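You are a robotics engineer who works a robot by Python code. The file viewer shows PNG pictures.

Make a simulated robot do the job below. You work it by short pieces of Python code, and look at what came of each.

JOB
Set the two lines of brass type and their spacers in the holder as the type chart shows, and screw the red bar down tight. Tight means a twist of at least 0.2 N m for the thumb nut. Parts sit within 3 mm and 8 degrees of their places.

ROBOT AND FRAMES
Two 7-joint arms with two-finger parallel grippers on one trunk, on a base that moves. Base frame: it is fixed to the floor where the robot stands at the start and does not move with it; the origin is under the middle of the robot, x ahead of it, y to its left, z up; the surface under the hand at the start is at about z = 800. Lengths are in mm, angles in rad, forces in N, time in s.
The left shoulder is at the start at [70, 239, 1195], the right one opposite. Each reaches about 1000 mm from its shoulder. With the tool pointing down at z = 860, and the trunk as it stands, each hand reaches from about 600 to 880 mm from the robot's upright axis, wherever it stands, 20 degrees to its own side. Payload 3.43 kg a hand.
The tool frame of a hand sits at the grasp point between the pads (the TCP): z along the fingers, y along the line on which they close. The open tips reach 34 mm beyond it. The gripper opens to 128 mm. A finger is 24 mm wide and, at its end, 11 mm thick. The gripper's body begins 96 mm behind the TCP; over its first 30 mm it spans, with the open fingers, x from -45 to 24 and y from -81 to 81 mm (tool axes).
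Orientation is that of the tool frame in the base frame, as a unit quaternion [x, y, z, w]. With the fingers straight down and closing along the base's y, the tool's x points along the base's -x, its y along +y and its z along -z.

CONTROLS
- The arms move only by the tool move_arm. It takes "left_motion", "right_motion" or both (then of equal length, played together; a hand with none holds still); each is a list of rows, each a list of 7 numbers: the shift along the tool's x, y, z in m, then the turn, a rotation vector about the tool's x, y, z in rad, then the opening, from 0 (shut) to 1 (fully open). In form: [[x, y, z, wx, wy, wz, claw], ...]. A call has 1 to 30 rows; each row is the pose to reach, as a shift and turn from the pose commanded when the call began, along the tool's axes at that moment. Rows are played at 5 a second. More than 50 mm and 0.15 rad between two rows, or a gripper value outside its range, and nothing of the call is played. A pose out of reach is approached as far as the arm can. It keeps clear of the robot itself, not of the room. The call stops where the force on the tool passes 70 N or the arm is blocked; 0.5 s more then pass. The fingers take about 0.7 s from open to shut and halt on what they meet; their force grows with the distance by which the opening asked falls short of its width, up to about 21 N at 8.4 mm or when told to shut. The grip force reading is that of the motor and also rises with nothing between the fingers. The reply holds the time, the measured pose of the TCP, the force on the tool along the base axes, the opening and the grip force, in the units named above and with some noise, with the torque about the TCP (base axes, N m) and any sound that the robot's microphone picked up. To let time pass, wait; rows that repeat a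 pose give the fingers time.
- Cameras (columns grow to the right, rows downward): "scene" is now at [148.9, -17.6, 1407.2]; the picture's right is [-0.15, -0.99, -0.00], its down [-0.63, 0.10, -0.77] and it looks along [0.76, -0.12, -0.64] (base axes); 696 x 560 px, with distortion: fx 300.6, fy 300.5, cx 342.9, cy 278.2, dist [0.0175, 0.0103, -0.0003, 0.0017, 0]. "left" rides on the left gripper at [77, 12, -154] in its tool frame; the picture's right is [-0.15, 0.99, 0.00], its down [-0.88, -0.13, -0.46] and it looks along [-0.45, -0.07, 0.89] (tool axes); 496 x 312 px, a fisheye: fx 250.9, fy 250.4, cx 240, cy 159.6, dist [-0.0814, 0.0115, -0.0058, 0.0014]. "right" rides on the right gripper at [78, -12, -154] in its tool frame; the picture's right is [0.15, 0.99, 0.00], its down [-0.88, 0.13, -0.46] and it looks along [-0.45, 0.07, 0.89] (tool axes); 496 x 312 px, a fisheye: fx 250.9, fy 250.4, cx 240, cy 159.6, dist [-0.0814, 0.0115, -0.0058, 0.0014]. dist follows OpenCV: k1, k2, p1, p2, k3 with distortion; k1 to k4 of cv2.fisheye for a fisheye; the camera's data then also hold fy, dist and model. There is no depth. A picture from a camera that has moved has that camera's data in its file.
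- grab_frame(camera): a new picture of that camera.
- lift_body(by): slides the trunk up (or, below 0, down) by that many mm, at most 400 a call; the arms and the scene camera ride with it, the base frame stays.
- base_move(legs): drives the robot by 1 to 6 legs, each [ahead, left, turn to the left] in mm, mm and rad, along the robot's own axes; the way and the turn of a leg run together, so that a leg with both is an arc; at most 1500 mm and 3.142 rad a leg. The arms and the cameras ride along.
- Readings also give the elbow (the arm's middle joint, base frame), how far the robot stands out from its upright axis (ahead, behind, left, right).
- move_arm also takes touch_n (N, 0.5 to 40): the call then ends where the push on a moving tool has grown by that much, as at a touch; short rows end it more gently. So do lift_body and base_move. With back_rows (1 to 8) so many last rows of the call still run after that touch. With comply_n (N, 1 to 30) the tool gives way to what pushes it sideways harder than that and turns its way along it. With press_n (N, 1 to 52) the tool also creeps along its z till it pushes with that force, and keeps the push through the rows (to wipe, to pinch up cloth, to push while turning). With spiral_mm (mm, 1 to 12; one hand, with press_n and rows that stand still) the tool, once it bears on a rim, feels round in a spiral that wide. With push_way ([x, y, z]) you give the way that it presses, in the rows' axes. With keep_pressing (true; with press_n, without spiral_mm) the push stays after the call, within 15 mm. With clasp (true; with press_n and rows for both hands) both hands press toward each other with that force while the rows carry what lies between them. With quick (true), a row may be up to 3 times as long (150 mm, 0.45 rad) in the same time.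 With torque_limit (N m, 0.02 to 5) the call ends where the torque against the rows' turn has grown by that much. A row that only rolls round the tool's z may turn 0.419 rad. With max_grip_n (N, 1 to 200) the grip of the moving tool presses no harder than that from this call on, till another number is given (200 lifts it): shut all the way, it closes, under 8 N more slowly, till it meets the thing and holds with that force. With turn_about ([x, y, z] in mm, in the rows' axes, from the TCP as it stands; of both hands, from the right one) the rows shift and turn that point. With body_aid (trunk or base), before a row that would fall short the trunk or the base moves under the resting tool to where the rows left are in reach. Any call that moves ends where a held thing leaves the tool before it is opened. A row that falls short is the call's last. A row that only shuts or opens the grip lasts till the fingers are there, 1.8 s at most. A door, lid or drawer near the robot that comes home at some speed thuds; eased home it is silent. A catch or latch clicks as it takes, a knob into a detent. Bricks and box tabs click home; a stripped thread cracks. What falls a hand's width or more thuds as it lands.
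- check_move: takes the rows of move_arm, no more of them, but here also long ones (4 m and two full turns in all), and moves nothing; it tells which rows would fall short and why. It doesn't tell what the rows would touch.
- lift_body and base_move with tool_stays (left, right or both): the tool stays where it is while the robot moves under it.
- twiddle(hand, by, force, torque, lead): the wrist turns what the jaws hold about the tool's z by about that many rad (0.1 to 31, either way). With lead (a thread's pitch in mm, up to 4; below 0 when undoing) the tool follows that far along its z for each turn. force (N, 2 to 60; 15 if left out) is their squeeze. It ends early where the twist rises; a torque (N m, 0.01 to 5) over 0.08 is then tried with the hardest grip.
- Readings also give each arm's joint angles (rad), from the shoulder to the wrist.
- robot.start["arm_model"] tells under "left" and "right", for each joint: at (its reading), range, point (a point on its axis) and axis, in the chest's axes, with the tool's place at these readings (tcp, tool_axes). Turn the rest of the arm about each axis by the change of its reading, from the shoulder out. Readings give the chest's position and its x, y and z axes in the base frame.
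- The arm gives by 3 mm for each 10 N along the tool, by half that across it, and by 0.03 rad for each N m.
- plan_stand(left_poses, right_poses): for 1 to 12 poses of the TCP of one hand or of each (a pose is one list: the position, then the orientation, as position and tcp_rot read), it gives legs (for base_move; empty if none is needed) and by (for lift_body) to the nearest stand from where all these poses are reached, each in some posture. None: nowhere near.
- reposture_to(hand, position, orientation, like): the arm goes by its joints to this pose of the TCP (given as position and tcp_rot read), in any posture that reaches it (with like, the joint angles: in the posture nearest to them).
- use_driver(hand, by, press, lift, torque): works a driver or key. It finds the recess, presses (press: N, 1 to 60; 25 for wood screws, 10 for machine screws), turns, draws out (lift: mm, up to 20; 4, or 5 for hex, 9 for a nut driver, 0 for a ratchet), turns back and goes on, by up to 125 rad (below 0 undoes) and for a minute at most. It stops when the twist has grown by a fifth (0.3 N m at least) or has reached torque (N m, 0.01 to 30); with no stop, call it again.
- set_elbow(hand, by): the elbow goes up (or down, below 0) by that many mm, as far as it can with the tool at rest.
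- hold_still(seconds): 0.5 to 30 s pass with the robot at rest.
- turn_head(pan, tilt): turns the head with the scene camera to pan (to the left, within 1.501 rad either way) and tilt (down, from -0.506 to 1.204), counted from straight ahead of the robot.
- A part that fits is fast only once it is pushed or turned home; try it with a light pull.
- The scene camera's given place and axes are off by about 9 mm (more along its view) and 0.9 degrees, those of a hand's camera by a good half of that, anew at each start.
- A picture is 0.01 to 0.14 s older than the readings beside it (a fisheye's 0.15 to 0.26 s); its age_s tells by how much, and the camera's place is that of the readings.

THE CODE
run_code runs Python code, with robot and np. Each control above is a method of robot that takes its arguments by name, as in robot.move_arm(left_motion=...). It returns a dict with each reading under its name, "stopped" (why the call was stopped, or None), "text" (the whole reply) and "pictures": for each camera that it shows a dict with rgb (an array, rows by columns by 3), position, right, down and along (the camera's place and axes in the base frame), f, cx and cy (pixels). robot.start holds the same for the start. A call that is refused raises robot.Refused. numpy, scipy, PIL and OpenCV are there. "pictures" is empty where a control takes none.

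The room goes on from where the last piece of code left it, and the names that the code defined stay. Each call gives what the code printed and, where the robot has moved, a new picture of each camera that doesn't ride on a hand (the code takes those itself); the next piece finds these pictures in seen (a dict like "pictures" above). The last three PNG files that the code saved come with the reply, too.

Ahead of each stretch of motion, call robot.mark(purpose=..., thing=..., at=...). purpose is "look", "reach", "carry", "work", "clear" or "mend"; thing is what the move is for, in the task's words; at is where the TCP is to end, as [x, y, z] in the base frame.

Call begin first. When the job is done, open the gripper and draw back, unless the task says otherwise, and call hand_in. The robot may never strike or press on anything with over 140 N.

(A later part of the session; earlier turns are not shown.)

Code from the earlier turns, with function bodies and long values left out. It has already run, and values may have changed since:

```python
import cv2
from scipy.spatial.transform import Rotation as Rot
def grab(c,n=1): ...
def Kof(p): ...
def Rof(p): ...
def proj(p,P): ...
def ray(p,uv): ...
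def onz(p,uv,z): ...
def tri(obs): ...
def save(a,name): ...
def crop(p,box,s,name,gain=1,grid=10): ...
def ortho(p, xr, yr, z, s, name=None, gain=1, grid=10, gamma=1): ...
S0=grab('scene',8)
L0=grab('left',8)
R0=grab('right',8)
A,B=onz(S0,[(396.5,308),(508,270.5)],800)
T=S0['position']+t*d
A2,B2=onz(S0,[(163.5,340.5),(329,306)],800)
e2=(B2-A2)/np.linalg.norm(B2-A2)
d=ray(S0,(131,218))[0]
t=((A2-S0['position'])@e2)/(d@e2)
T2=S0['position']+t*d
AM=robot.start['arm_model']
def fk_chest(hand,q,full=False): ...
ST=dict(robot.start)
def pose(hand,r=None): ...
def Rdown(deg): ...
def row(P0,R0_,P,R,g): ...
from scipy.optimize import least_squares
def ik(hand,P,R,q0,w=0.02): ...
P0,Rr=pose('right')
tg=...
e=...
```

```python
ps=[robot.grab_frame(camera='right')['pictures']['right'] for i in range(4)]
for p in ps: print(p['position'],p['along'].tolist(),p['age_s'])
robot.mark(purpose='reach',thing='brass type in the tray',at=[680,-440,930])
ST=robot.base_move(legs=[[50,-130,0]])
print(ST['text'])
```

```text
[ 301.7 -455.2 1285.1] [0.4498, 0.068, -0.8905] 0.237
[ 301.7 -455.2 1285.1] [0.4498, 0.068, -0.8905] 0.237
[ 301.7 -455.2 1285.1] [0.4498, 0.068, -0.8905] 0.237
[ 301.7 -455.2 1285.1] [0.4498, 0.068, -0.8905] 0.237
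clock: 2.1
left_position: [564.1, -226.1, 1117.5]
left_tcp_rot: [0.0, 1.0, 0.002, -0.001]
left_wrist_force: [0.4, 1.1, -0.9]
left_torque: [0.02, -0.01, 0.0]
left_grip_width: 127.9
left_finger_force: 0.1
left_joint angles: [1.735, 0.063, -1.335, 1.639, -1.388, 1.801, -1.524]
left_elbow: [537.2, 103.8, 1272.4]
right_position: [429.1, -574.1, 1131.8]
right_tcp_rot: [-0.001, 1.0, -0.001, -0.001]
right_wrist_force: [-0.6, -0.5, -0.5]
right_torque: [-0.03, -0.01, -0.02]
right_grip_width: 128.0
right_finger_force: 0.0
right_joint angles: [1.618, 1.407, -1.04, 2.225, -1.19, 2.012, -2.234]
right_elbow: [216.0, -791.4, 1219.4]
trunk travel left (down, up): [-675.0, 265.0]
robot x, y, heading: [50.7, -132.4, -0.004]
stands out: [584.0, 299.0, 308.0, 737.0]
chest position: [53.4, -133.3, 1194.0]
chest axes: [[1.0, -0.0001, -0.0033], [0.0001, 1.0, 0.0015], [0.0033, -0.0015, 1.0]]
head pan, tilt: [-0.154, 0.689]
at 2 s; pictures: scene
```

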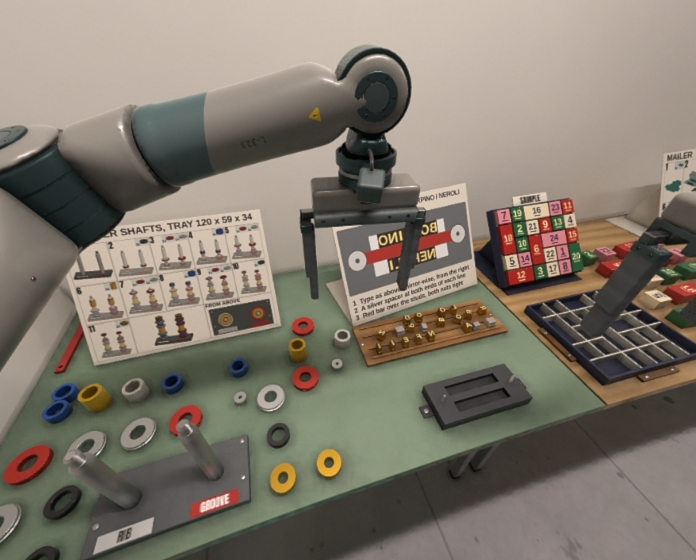

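```python
S1=grab('scene');R1=grab('right');L1=grab('left')
print(np.abs(grab('right')['rgb']-R1['rgb']).mean())
from scipy.spatial.transform import Slerp
from scipy.interpolate import PchipInterpolator
LOG=[]
def gw(hand): return ST[hand+'_grip_width']
GCMD={'left':1.0,'right':1.0}
def path_rows(hand,wps,step=40,rstep=0.13,n=None,ease=True,start=None):
    # wps: list of (P,R,g); smooth path from the present pose
    P0,R0_=start if start is not None else pose(hand)
    Ps=[P0]+[np.array(w[0],float) for w in wps];Rs=[R0_]+[w[1] for w in wps];gs=[GCMD[hand]]+[w[2] for w in wps]
    seg=[max(np.linalg.norm(Ps[i+1]-Ps[i])/step,np.linalg.norm(Rot.from_matrix(Rs[i].T@Rs[i+1]).as_rotvec())/rstep,0.3) for i in range(len(wps))]
    s=np.r_[0,np.cumsum(seg)]
    fP=PchipInterpolator(s,np.array(Ps),axis=0);sl=Slerp(s,Rot.from_matrix(np.array(Rs)))
    N=n or max(1,int(np.ceil(s[-1])))
    while True:
        t=np.arange(1,N+1)/N
        if ease and N>2: t=0.7*t+0.3*(1-np.cos(np.pi*t))/2
        t=np.clip(t*s[-1],0,s[-1])
        PP=fP(t);RR=sl(t).as_matrix();gg=np.interp(t,s,gs)
        dp=np.linalg.norm(np.diff(np.vstack([P0,PP]),axis=0),axis=1).max()
        RA=[R0_]+list(RR);dr=max(np.linalg.norm(Rot.from_matrix(RA[i].T@RA[i+1]).as_rotvec()) for i in range(N))
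        if (dp<48.5 and dr<0.147) or n: break
        N+=1
    return [row(P0,R0_,PP[i],RR[i],gg[i]) for i in range(N)]
def rep(hand):
    P,R=pose(hand)
    yaw=np.degrees(np.arctan2(R[1,0],R[0,0]))
    print(hand,'t',ST['clock'],'P',P,'yaw %.2f'%yaw,'z',np.round(R[:,2],4).tolist(),'F',ST[hand+'_wrist_force'],'T',ST[hand+'_torque'],'w',ST[hand+'_grip_width'],'gf',ST[hand+'_finger_force'],'stopped:',ST['stopped'])
    ex=[l for l in ST['text'].split('\n') if not l.startswith(('clock','left_','right_','trunk travel','robot x','stands out','chest ','head pan'))]
    if ex: print('  ',ex)
def mv(quiet=False,**kw):
    global ST
    r=robot.move_arm(**kw);ST=r;LOG.append({k:v for k,v in r.items() if k!='pictures'})
    for h in ('left','right'):
        if h+'_motion' in kw:
            GCMD[h]=kw[h+'_motion'][-1][6]
            if not quiet: rep(h)
    return r
rr=path_rows('right',[((495,-490,930),Rdown(97),0.36)])
lr=path_rows('left',[((530,10,1130),Rdown(180),1.0)],n=len(rr))
print(len(rr),robot.check_move(left_motion=lr,right_motion=rr)['text'])
robot.mark(purpose='reach',thing='brass type in the tray, by way of the holder',at=[495,-490,930])
r=mv(left_motion=lr,right_motion=rr)
print(r['text']); print(r['pictures'].keys())
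PICS=[]
def shot(hand='right',tag=''):
    p=grab(hand);p['st']={k:v for k,v in ST.items() if k!='pictures'};p['hand']=hand;p['tag']=tag;PICS.append(p);return p
R2=shot(tag='over holder');S2=grab('scene')
crop(R2,(0,0,496,312),2.5,'a.png',gain=1.2,grid=20)
crop(S2,(320,170,520,380),6,'b.png')
```

```text
6.798779
12 every row is in reach
left t 5.8 P [ 526.8   10.5 1130. ] yaw 180.00 z [0.0, -0.002, -1.0] F [-0.1, 0.1, -0.3] T [-0.01, 0.01, -0.01] w 127.9 gf 0.1 stopped: None
   ["left joints allow a turn about the tool's z of: [1.396, -5.236]", "right joints allow a turn about the tool's z of: [3.665, -2.269]"]
right t 5.8 P [ 494.2 -486.7  933. ] yaw 97.06 z [-0.0015, 0.0013, -1.0] F [-0.5, -0.6, 1.0] T [-0.01, 0.01, -0.05] w 46.1 gf 0.0 stopped: None
   ["left joints allow a turn about the tool's z of: [1.396, -5.236]", "right joints allow a turn about the tool's z of: [3.665, -2.269]"]
clock: 5.8
left_position: [526.8, 10.5, 1130.0]
left_tcp_rot: [0.0, 1.0, -0.001, 0.0]
left_wrist_force: [-0.1, 0.1, -0.3]
left_torque: [-0.01, 0.01, -0.01]
left_grip_width: 127.9
left_finger_force: 0.1
left_joint angles: [1.827, 0.635, -1.375, 2.084, -1.216, 1.763, -1.639]
left_elbow: [468.9, 339.5, 1290.8]
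right_position: [494.2, -486.7, 933.0]
right_tcp_rot: [0.662, 0.749, 0.0, -0.001]
right_wrist_force: [-0.5, -0.6, 1.0]
right_torque: [-0.01, 0.01, -0.05]
right_grip_width: 46.1
right_finger_force: 0.0
right_joint angles: [1.316, 1.216, -1.333, 2.274, -1.639, 1.625, -0.649]
right_elbow: [294.3, -759.0, 1154.0]
left joints allow a turn about the tool's z of: [1.396, -5.236]
right joints allow a turn about the tool's z of: [3.665, -2.269]
trunk travel left (down, up): [-675.0, 265.0]
robot x, y, heading: [50.7, -132.4, -0.004]
stands out: [530.0, 299.0, 541.0, 706.0]
chest position: [54.2, -132.1, 1192.0]
chest axes: [[1.0, -0.0002, -0.0035], [0.0002, 1.0, 0.0008], [0.0035, -0.0008, 1.0]]
head pan, tilt: [-0.154, 0.689]
dict_keys([])
at 6 s; pictures: scene, a.png, b.png
```

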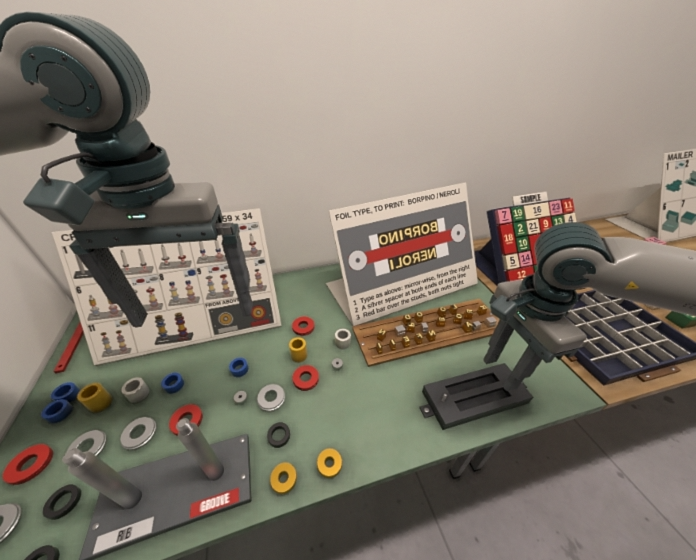

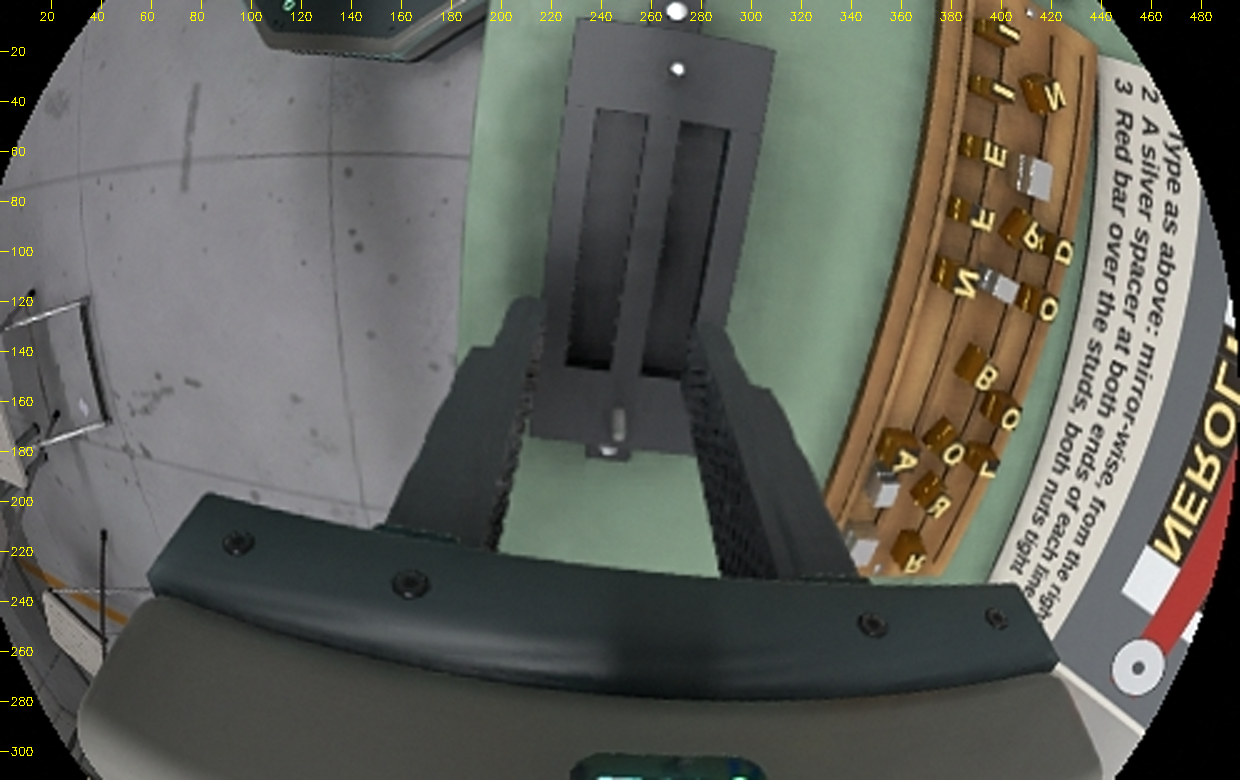

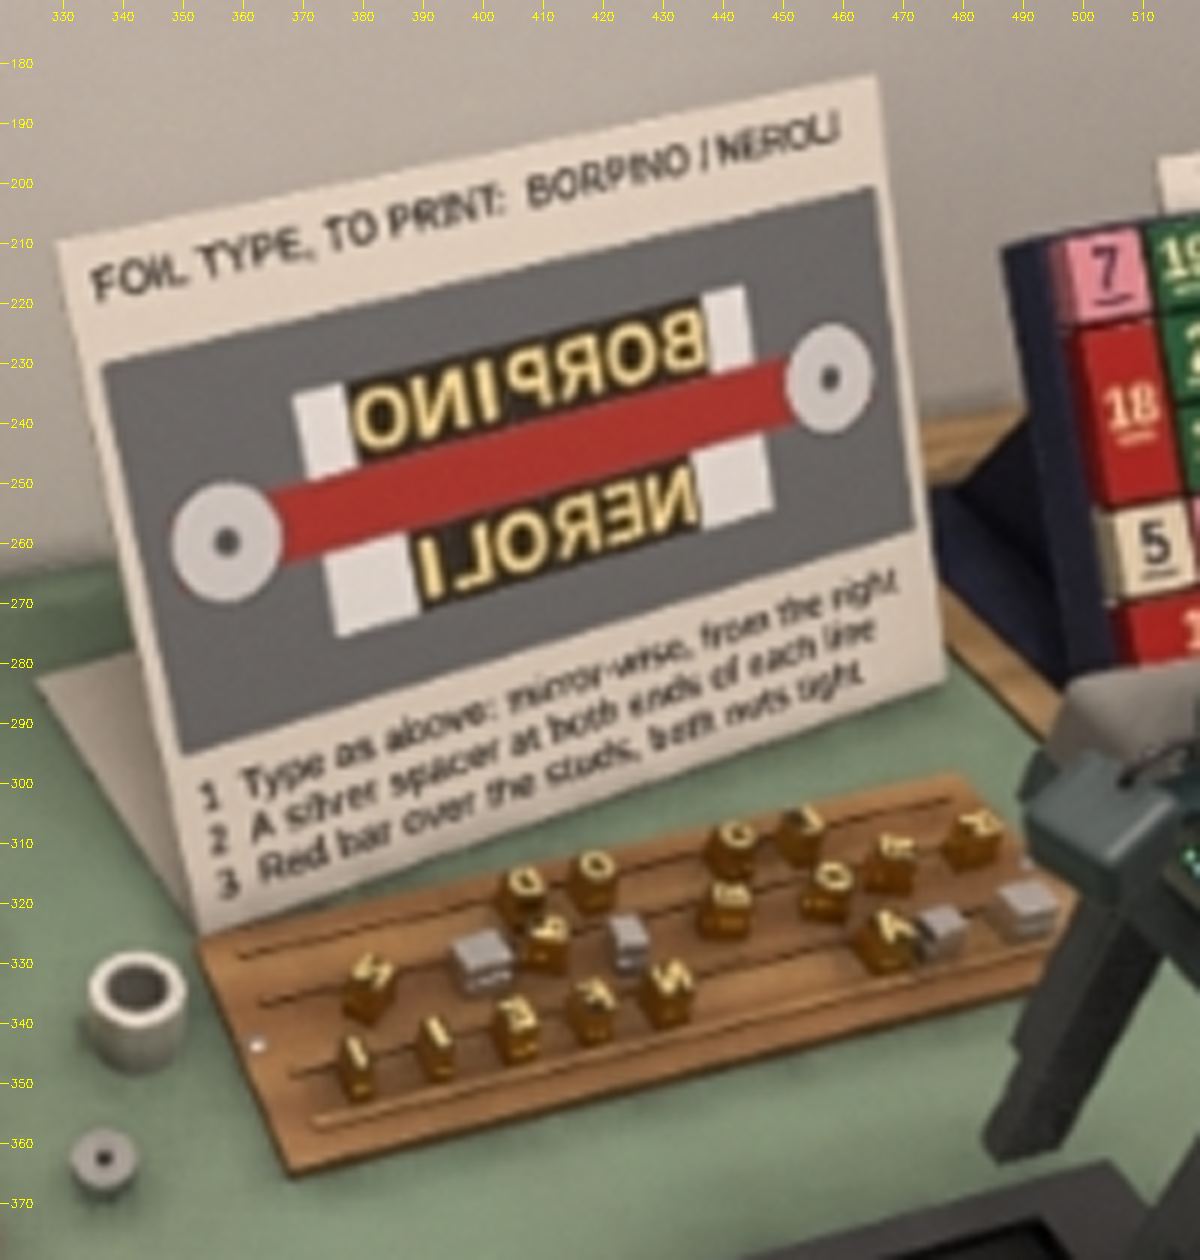

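```python
fr=[grab('right') for i in range(4)]
for p in fr: print(p['position'],p['along'].tolist(),p['age_s'],np.abs(p['rgb']-R2['rgb']).mean())
def shot(hand='right',tag='',n=6):
    grab(hand)
    p=grab(hand,n);p['st']={k:v for k,v in ST.items() if k!='pictures'};p['hand']=hand;p['tag']=tag;PICS.append(p);return p
PICS.clear()
R2=shot(tag='over holder');S2=grab('scene',10)
crop(R2,(325,0,445,120),9,'a.png',gain=1.2)
crop(R2,(325,115,445,235),9,'b.png',gain=1.2)
# chart rectification
def nrm(p,uv): return cv2.undistortPoints(np.array(uv,float).reshape(-1,1,2),Kof(p),p['dist']).reshape(-1,2)
cs=[(328.5,209.3),(465.3,181.7),(477,283),(352.3,324.8)]
A,B=onz(S2,[cs[3],cs[2]],800);e=(B-A)/np.linalg.norm(B-A)
d=ray(S2,cs[1])[0]; t=((B-S2['position'])@e)/(d@e); T=S2['position']+t*d
print(A,B,T,np.linalg.norm(B-A),np.linalg.norm(T-B))
W,H=np.linalg.norm(B-A),np.linalg.norm(T-B);s=3.2
Hm=cv2.getPerspectiveTransform(np.float32([[0,0],[W*s,0],[W*s,H*s],[0,H*s]]),np.float32(nrm(S2,cs)))
uu,vv=np.meshgrid(np.arange(int(W*s)),np.arange(int(H*s)))
q=np.c_[uu.ravel(),vv.ravel(),np.ones(uu.size)]@Hm.T;q/=q[:,2:]
uv=proj(S2,S2['position']+q@Rof(S2).T*500).reshape(*uu.shape,2).astype(np.float32)
CH=cv2.remap(S2['rgb'],uv[...,0],uv[...,1],cv2.INTER_CUBIC);save(CH,'c.png');print(CH.shape)
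```

```text
[ 473.1 -413.5 1086.1] [0.1176, -0.4395, -0.8905] 0.249 0.81319356
[ 473.1 -413.5 1086.1] [0.1176, -0.4395, -0.8905] 0.249 0.81828773
[ 473.1 -413.5 1086.1] [0.1176, -0.4395, -0.8905] 0.249 2.2930624
[ 473.1 -413.5 1086.1] [0.1176, -0.4395, -0.8905] 0.249 1.3872088
[ 722.8  -253.26  800.  ] [ 831.63 -661.58  800.  ] [ 978.65 -622.39 1063.15] 422.579615850301 303.9705515336733
(972, 1352, 3)
at 6 s; pictures: a.png, b.png, c.png
```

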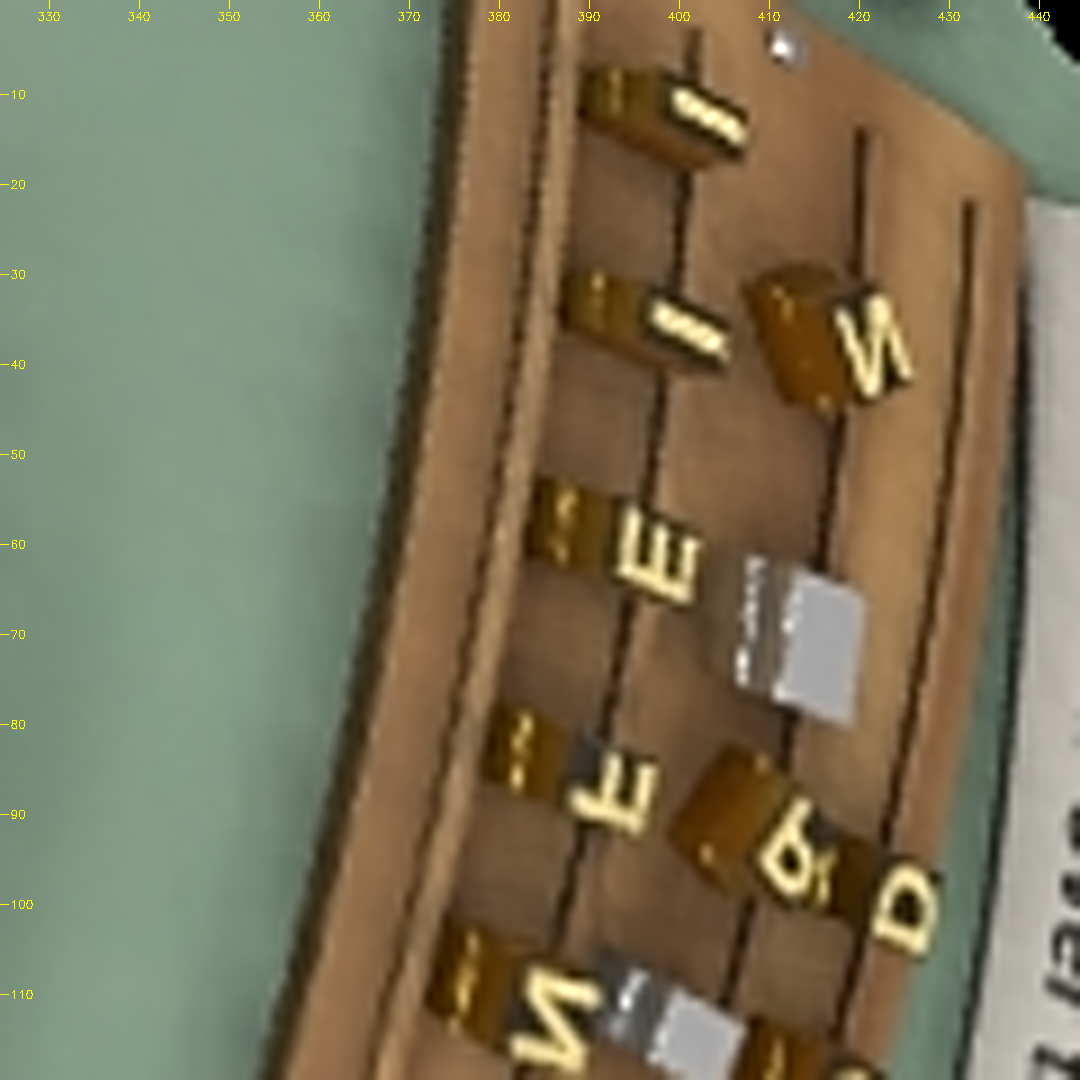

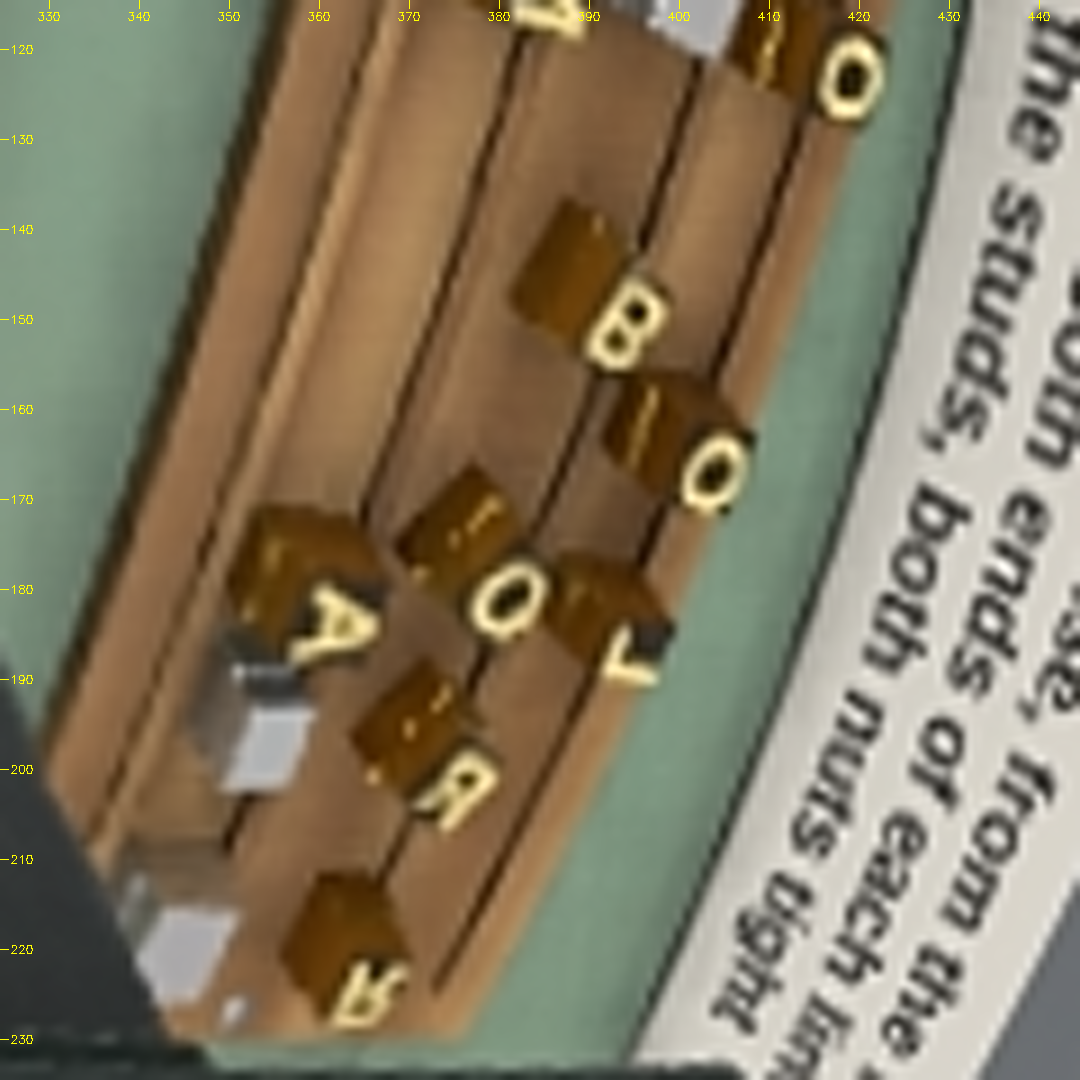

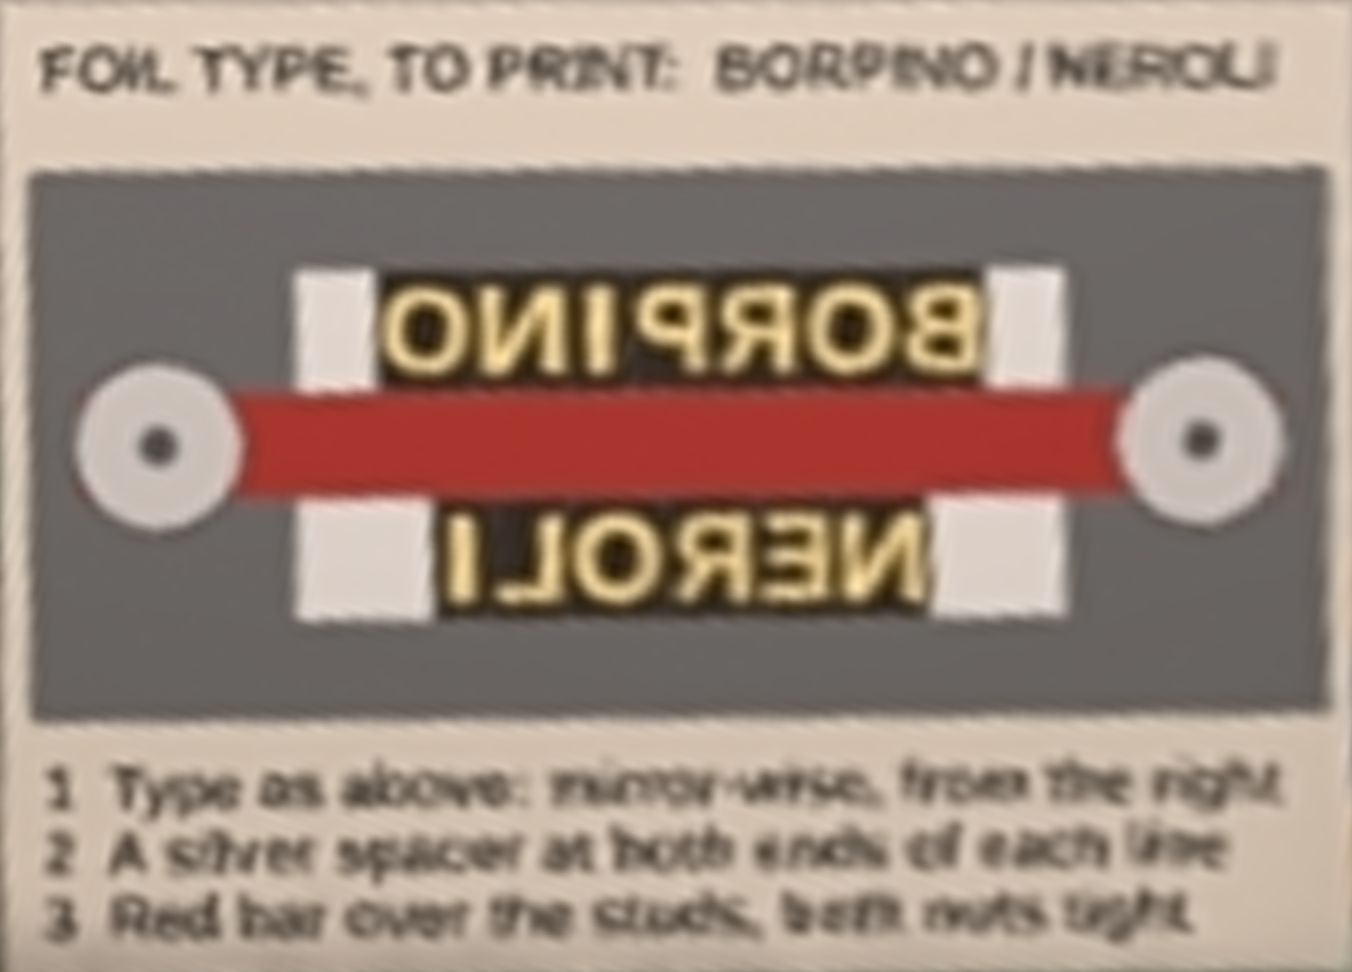

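```python
crop(R2,(205,0,325,100),10,'a.png',gain=1.9)
crop(R2,(190,100,310,200),10,'b.png',gain=1.9)
crop(R1,(150,60,400,240),5,'c.png',gain=1.4)
```

```text
at 6 s; pictures: a.png, b.png, c.png
```

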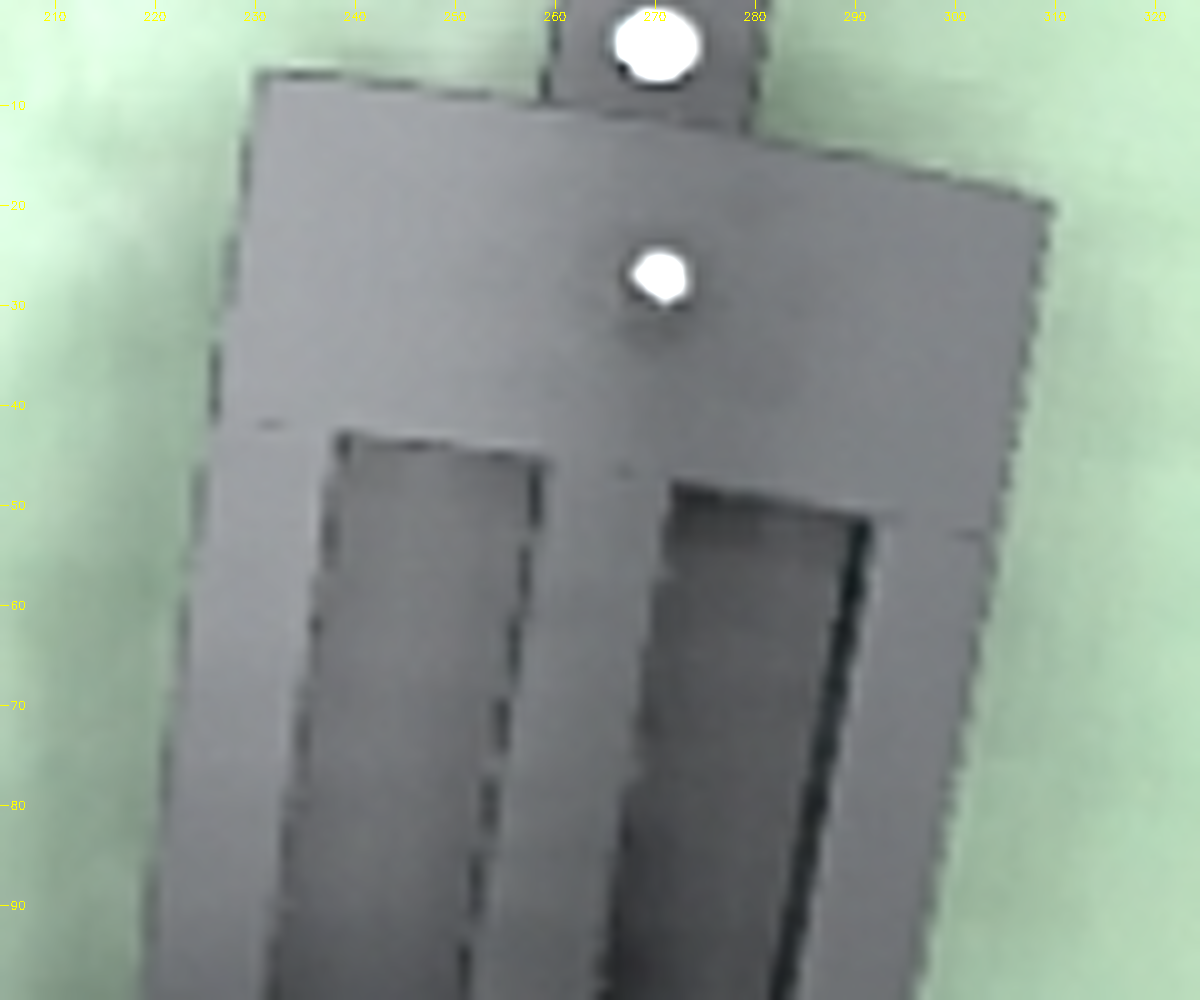

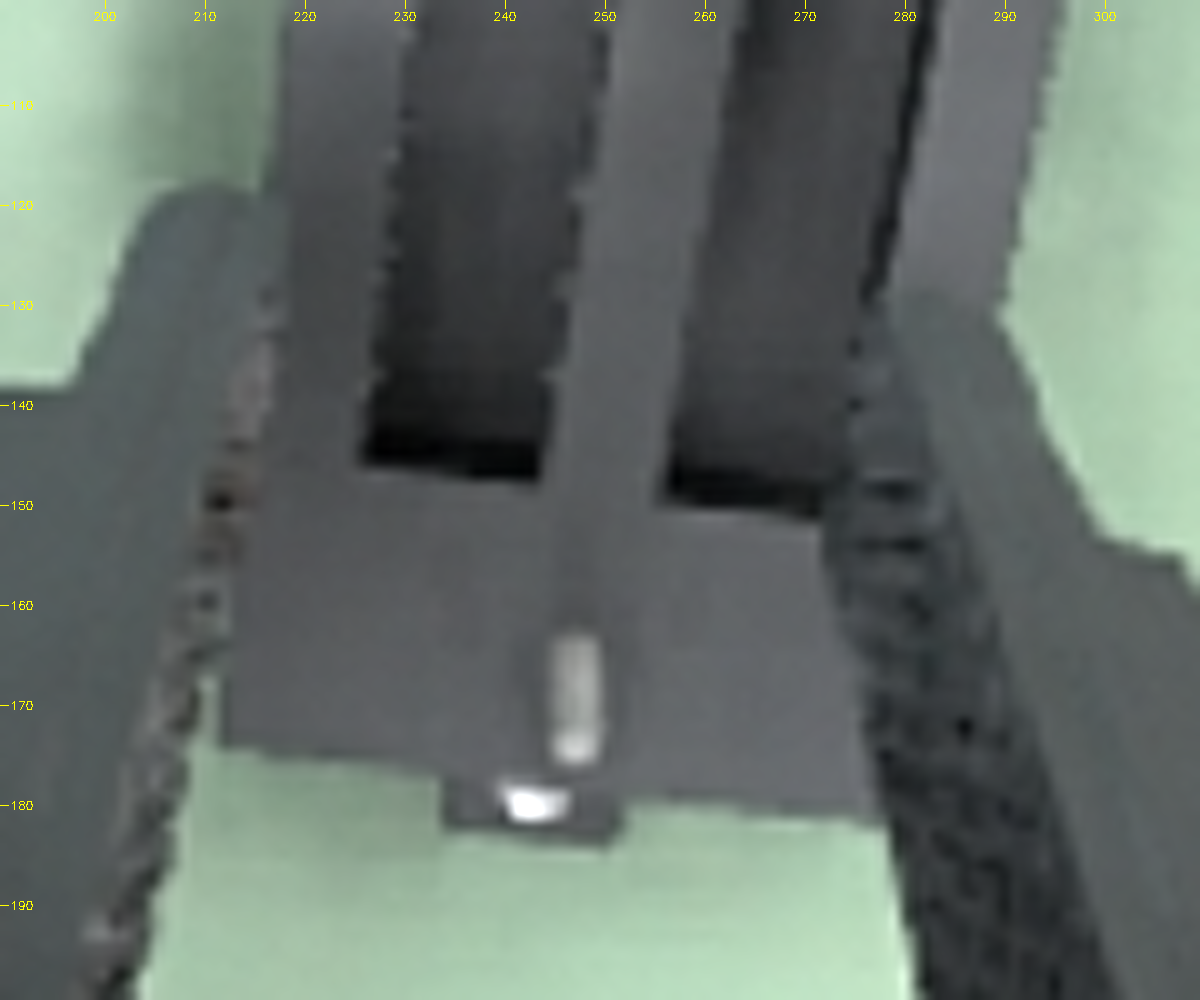

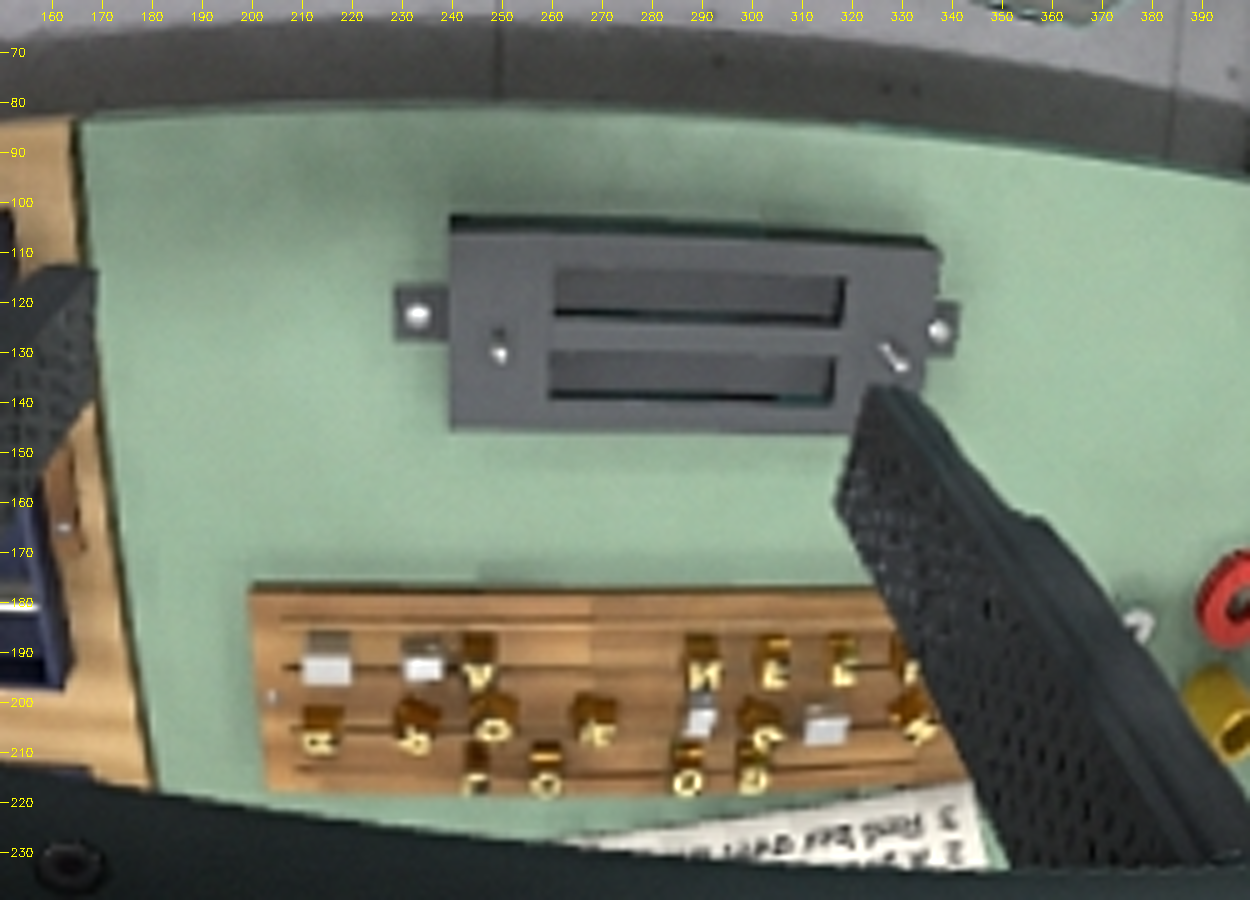

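```python
def c2p(box,s,X,Y): return (box[0]+X/s-.5,box[1]+Y/s-.5)
a=lambda X,Y:c2p((205,0),10,X,Y); b=lambda X,Y:c2p((190,100),10,X,Y); c=lambda X,Y:c2p((150,60),5,X,Y); d0=lambda X,Y:c2p((160,108),9,X,Y)
ta=lambda X,Y:c2p((325,0),9,X,Y); tb=lambda X,Y:c2p((325,115),9,X,Y); t0=lambda X,Y:c2p((140,170),7,X,Y)
OBS={
'hNL':[(R2,a(252,68)),(R0,d0(1003,125))],
'hFL':[(R2,a(1058,203)),(R0,d0(982,461))],
'hNR':[(R2,b(217,746)),(R1,c(449,230)),(R0,d0(104,127))],
'hFR':[(R1,c(449,430)),(R0,d0(134,449))],
's2NL':[(R2,a(333,430)),(R1,c(847,277)),(R0,d0(815,174))],
's2FL':[(R2,a(548,456)),(R1,c(842,327)),(R0,d0(810,261))],
's1NL':[(R2,a(668,479)),(R1,c(837,357)),(R0,d0(810,324))],
's1FL':[(R2,a(873,517)),(R1,c(833,404)),(R0,d0(807,410))],
's2NR':[(R2,b(358,464)),(R1,c(554,267)),(R0,d0(276,177))],
's2FR':[(R2,b(541,484)),(R1,c(553,317)),(R0,d0(281,264))],
's1NR':[(R2,b(660,502)),(R1,c(550,350)),(R0,d0(288,320))],
's1FR':[(R1,c(548,401)),(R0,d0(291,403))],
'studL':[(R2,a(661,275)),(R1,c(901,366)),(R0,d0(910,338))],
'studR':[(R2,b(575,745)),(R1,c(500,354)),(R0,d0(174,326))],
'N2':[(R2,ta(555,1022)),(R1,c(703,676)),(R0,t0(630,248))],
'E':[(R2,ta(659,556)),(R1,c(843,675)),(R0,t0(833,250))],
'Oa':[(R2,tb(850,78)),(R1,c(687,781))],
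'Ob':[(R2,tb(714,475)),(R1,c(546,786))],
'Oc':[(R2,tb(508,600)),(R1,c(494,730)),(R0,t0(356,309))],
'Sw1':[(R2,ta(820,647)),(R1,c(826,731)),(R0,t0(824,328))],
'Sn2':[(R2,tb(268,747)),(R1,c(423,669)),(R0,t0(256,224))],
}
for k,o in OBS.items():
    X,e=tri(o);print(k,X,e)
ortho(R2,(600,800),(-640,-230),830,3.2,'a.png',grid=20)
```

```text
hNL [ 449.05 -371.2   805.22] [array([ 0.3, -1.5]), array([-0.9, -0.1])]
hFL [ 545.75 -353.76  778.76] [array([ 0.3, -0.9]), array([-0.5, -0.1])]
hNR [ 474.41 -570.64  819.3 ] [array([-3.2, -3.3]), array([-1. ,  1.4]), array([-0.6,  1. ])]
hFR [ 551.17 -557.68  823.9 ] [array([-0.1, -0.7]), array([0.1, 0.7])]
s2NL [ 465.73 -410.23  815.51] [array([-2.8, -3.5]), array([-1.7,  0.5]), array([-0.1,  1. ])]
s2FL [ 487.64 -407.06  814.54] [array([-3.6, -3.5]), array([-1.9,  0.6]), array([0.2, 1.4])]
s1NL [ 500.74 -405.76  817.21] [array([-3.2, -3.5]), array([-1.5,  0.9]), array([-0.2,  0.9])]
s1FL [ 521.49 -402.9   819.58] [array([-4.1, -3.8]), array([-1.6,  1.2]), array([-0.,  1.])]
s2NR [ 482.12 -529.09  819.88] [array([-3.5, -3.4]), array([-1.3,  0.9]), array([-0.3,  1.4])]
s2FR [ 502.78 -525.98  820.31] [array([-3.8, -3.3]), array([-1.4,  1.1]), array([-0.1,  1.4])]
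s1NR [ 516.64 -524.19  820.21] [array([-3.8, -3.5]), array([-1.1,  1.1]), array([-0.4,  1.4])]
s1FR [ 532.85 -520.48  824.9 ] [array([-0.1, -0.5]), array([0.1, 0.5])]
studL [ 492.33 -385.58  837.61] [array([-3. , -3.5]), array([-1.6,  0.6]), array([-0.,  1.])]
studR [ 512.16 -545.91  842.86] [array([-3.9, -3.4]), array([-1.2,  0.7]), array([-0.2,  2. ])]
N2 [ 649.72 -428.58  837.53] [array([-4. , -2.8]), array([0.1, 0.8]), array([-0.7,  1.8])]
E [ 641.   -363.15  838.16] [array([-4.1, -2.7]), array([-0.2,  0.6]), array([-0.5,  1.9])]
Oa [ 706.79 -421.58  845.42] [array([-2.5, -0.5]), array([0.4, 1.6])]
Ob [ 720.95 -486.28  840.58] [array([-2.2, -0.6]), array([0.3, 1.5])]
Oc [ 691.51 -515.87  837.34] [array([-3.6, -1.8]), array([0.2, 0.8]), array([-0.3,  1.7])]
Sw1 [ 671.37 -361.43  841.11] [array([-3.6, -2.7]), array([0.2, 0.6]), array([-0.9,  1.7])]
Sn2 [ 666.7  -552.02  831.11] [array([-3.6, -2.1]), array([0. , 0.7]), array([-0.3,  1.9])]
at 6 s; pictures: a.png
```

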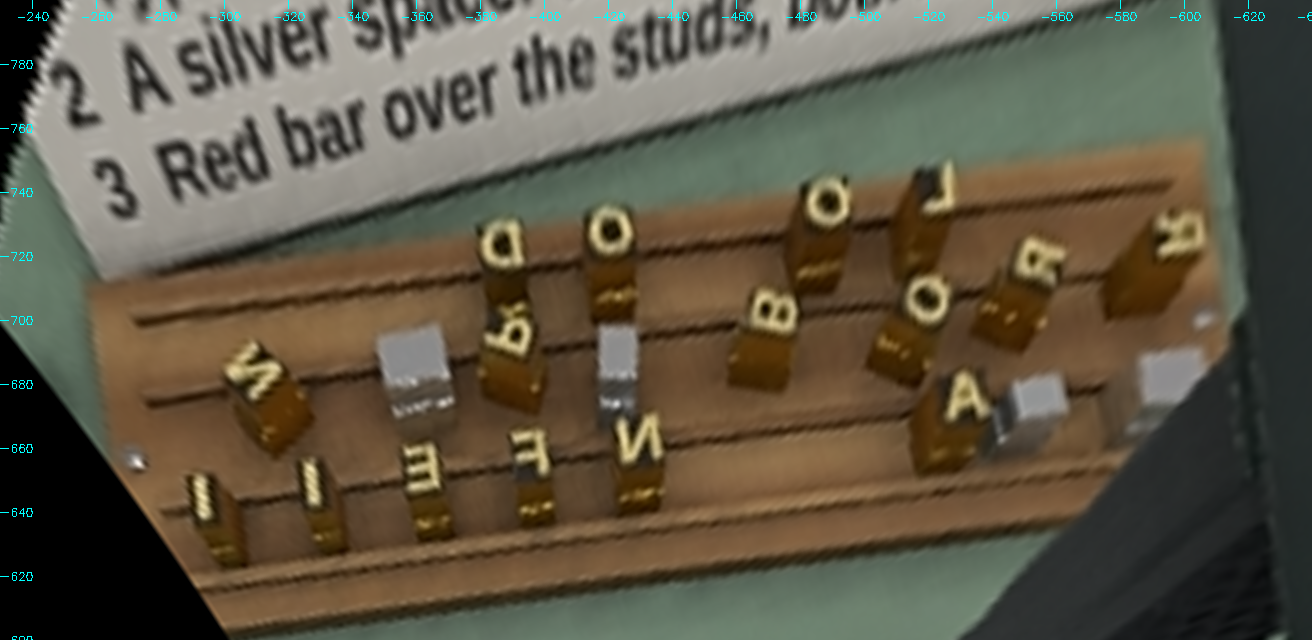

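```python
robot.mark(purpose='reach',thing='brass type B',at=[690,-466,925])
rr=path_rows('right',[((690,-466,925),Rdown(-5),0.27)])
print(len(rr),robot.check_move(right_motion=rr)['text'])
r=mv(right_motion=rr)
R3=shot(tag='over B');print(ST['right_joint angles'],R3['position'])
crop(R3,(0,0,496,312),2.5,'a.png',gain=1.2,grid=20)
ortho(R3,(600,800),(-640,-230),836,3.2,'b.png',grid=20)
```

```text
15 every row is in reach
right t 9.4 P [ 690.9 -467.9  924.3] yaw -5.39 z [-0.0021, -0.0019, -1.0] F [-0.8, 0.3, 0.4] T [0.03, 0.02, -0.01] w 35.5 gf 0.0 stopped: None
   ["right joints allow a turn about the tool's z of: [2.094, -3.84]"]
[1.342, 0.853, -1.295, 1.635, -1.717, 1.679, 0.848] [ 768.9 -465.1 1077.5]
at 9 s; pictures: scene, a.png, b.png
```

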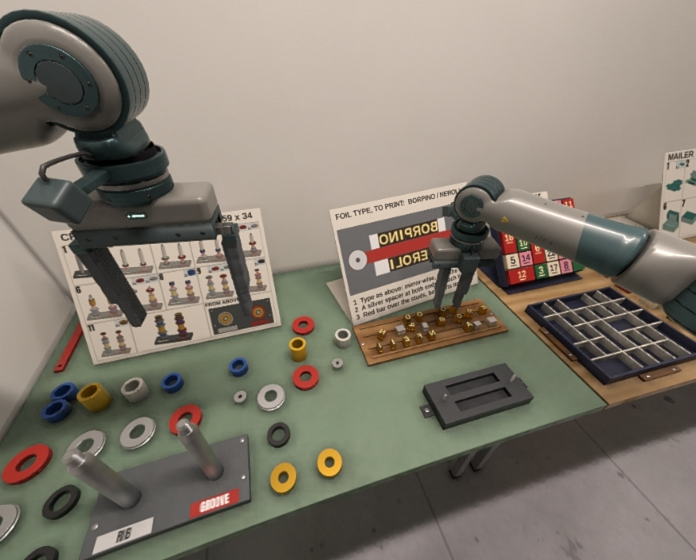

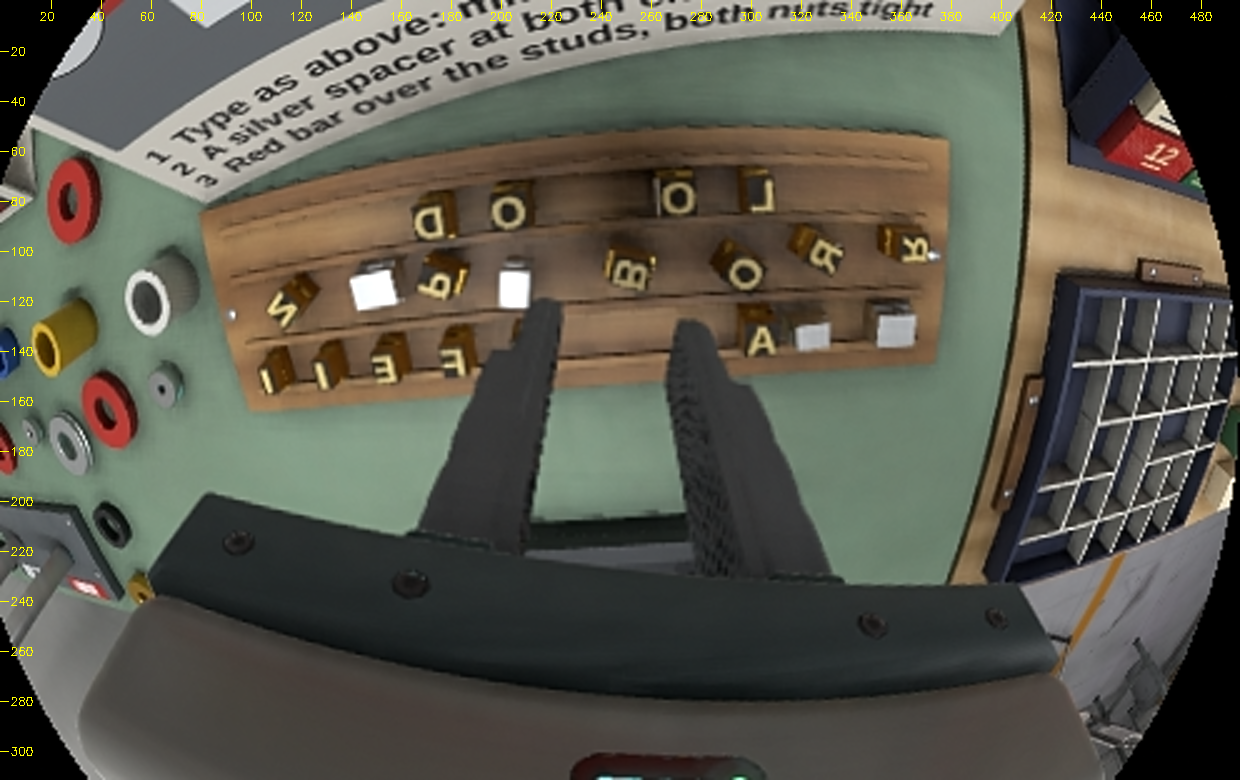

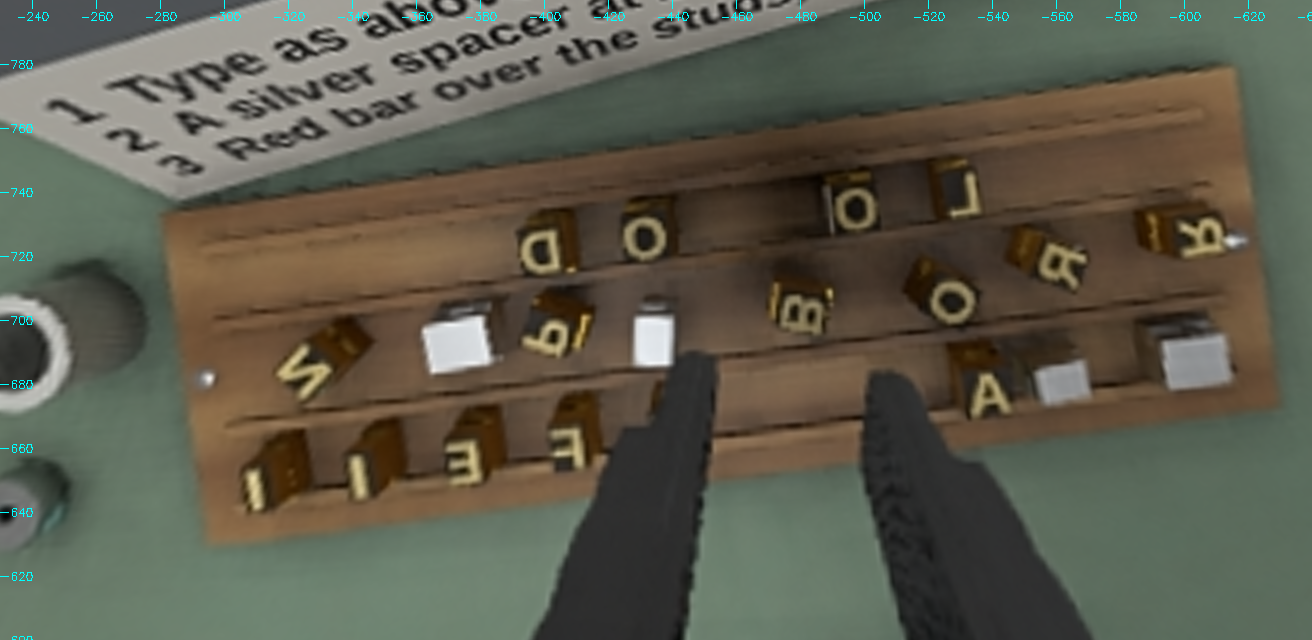

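```python
crop(R3,(70,50,230,175),8,'a.png',gain=1.3)
crop(R3,(230,40,390,165),8,'b.png',gain=1.3)
crop(R3,(200,85,300,165),12,'c.png',gain=1.8)
```

```text
at 9 s; pictures: a.png, b.png, c.png
```

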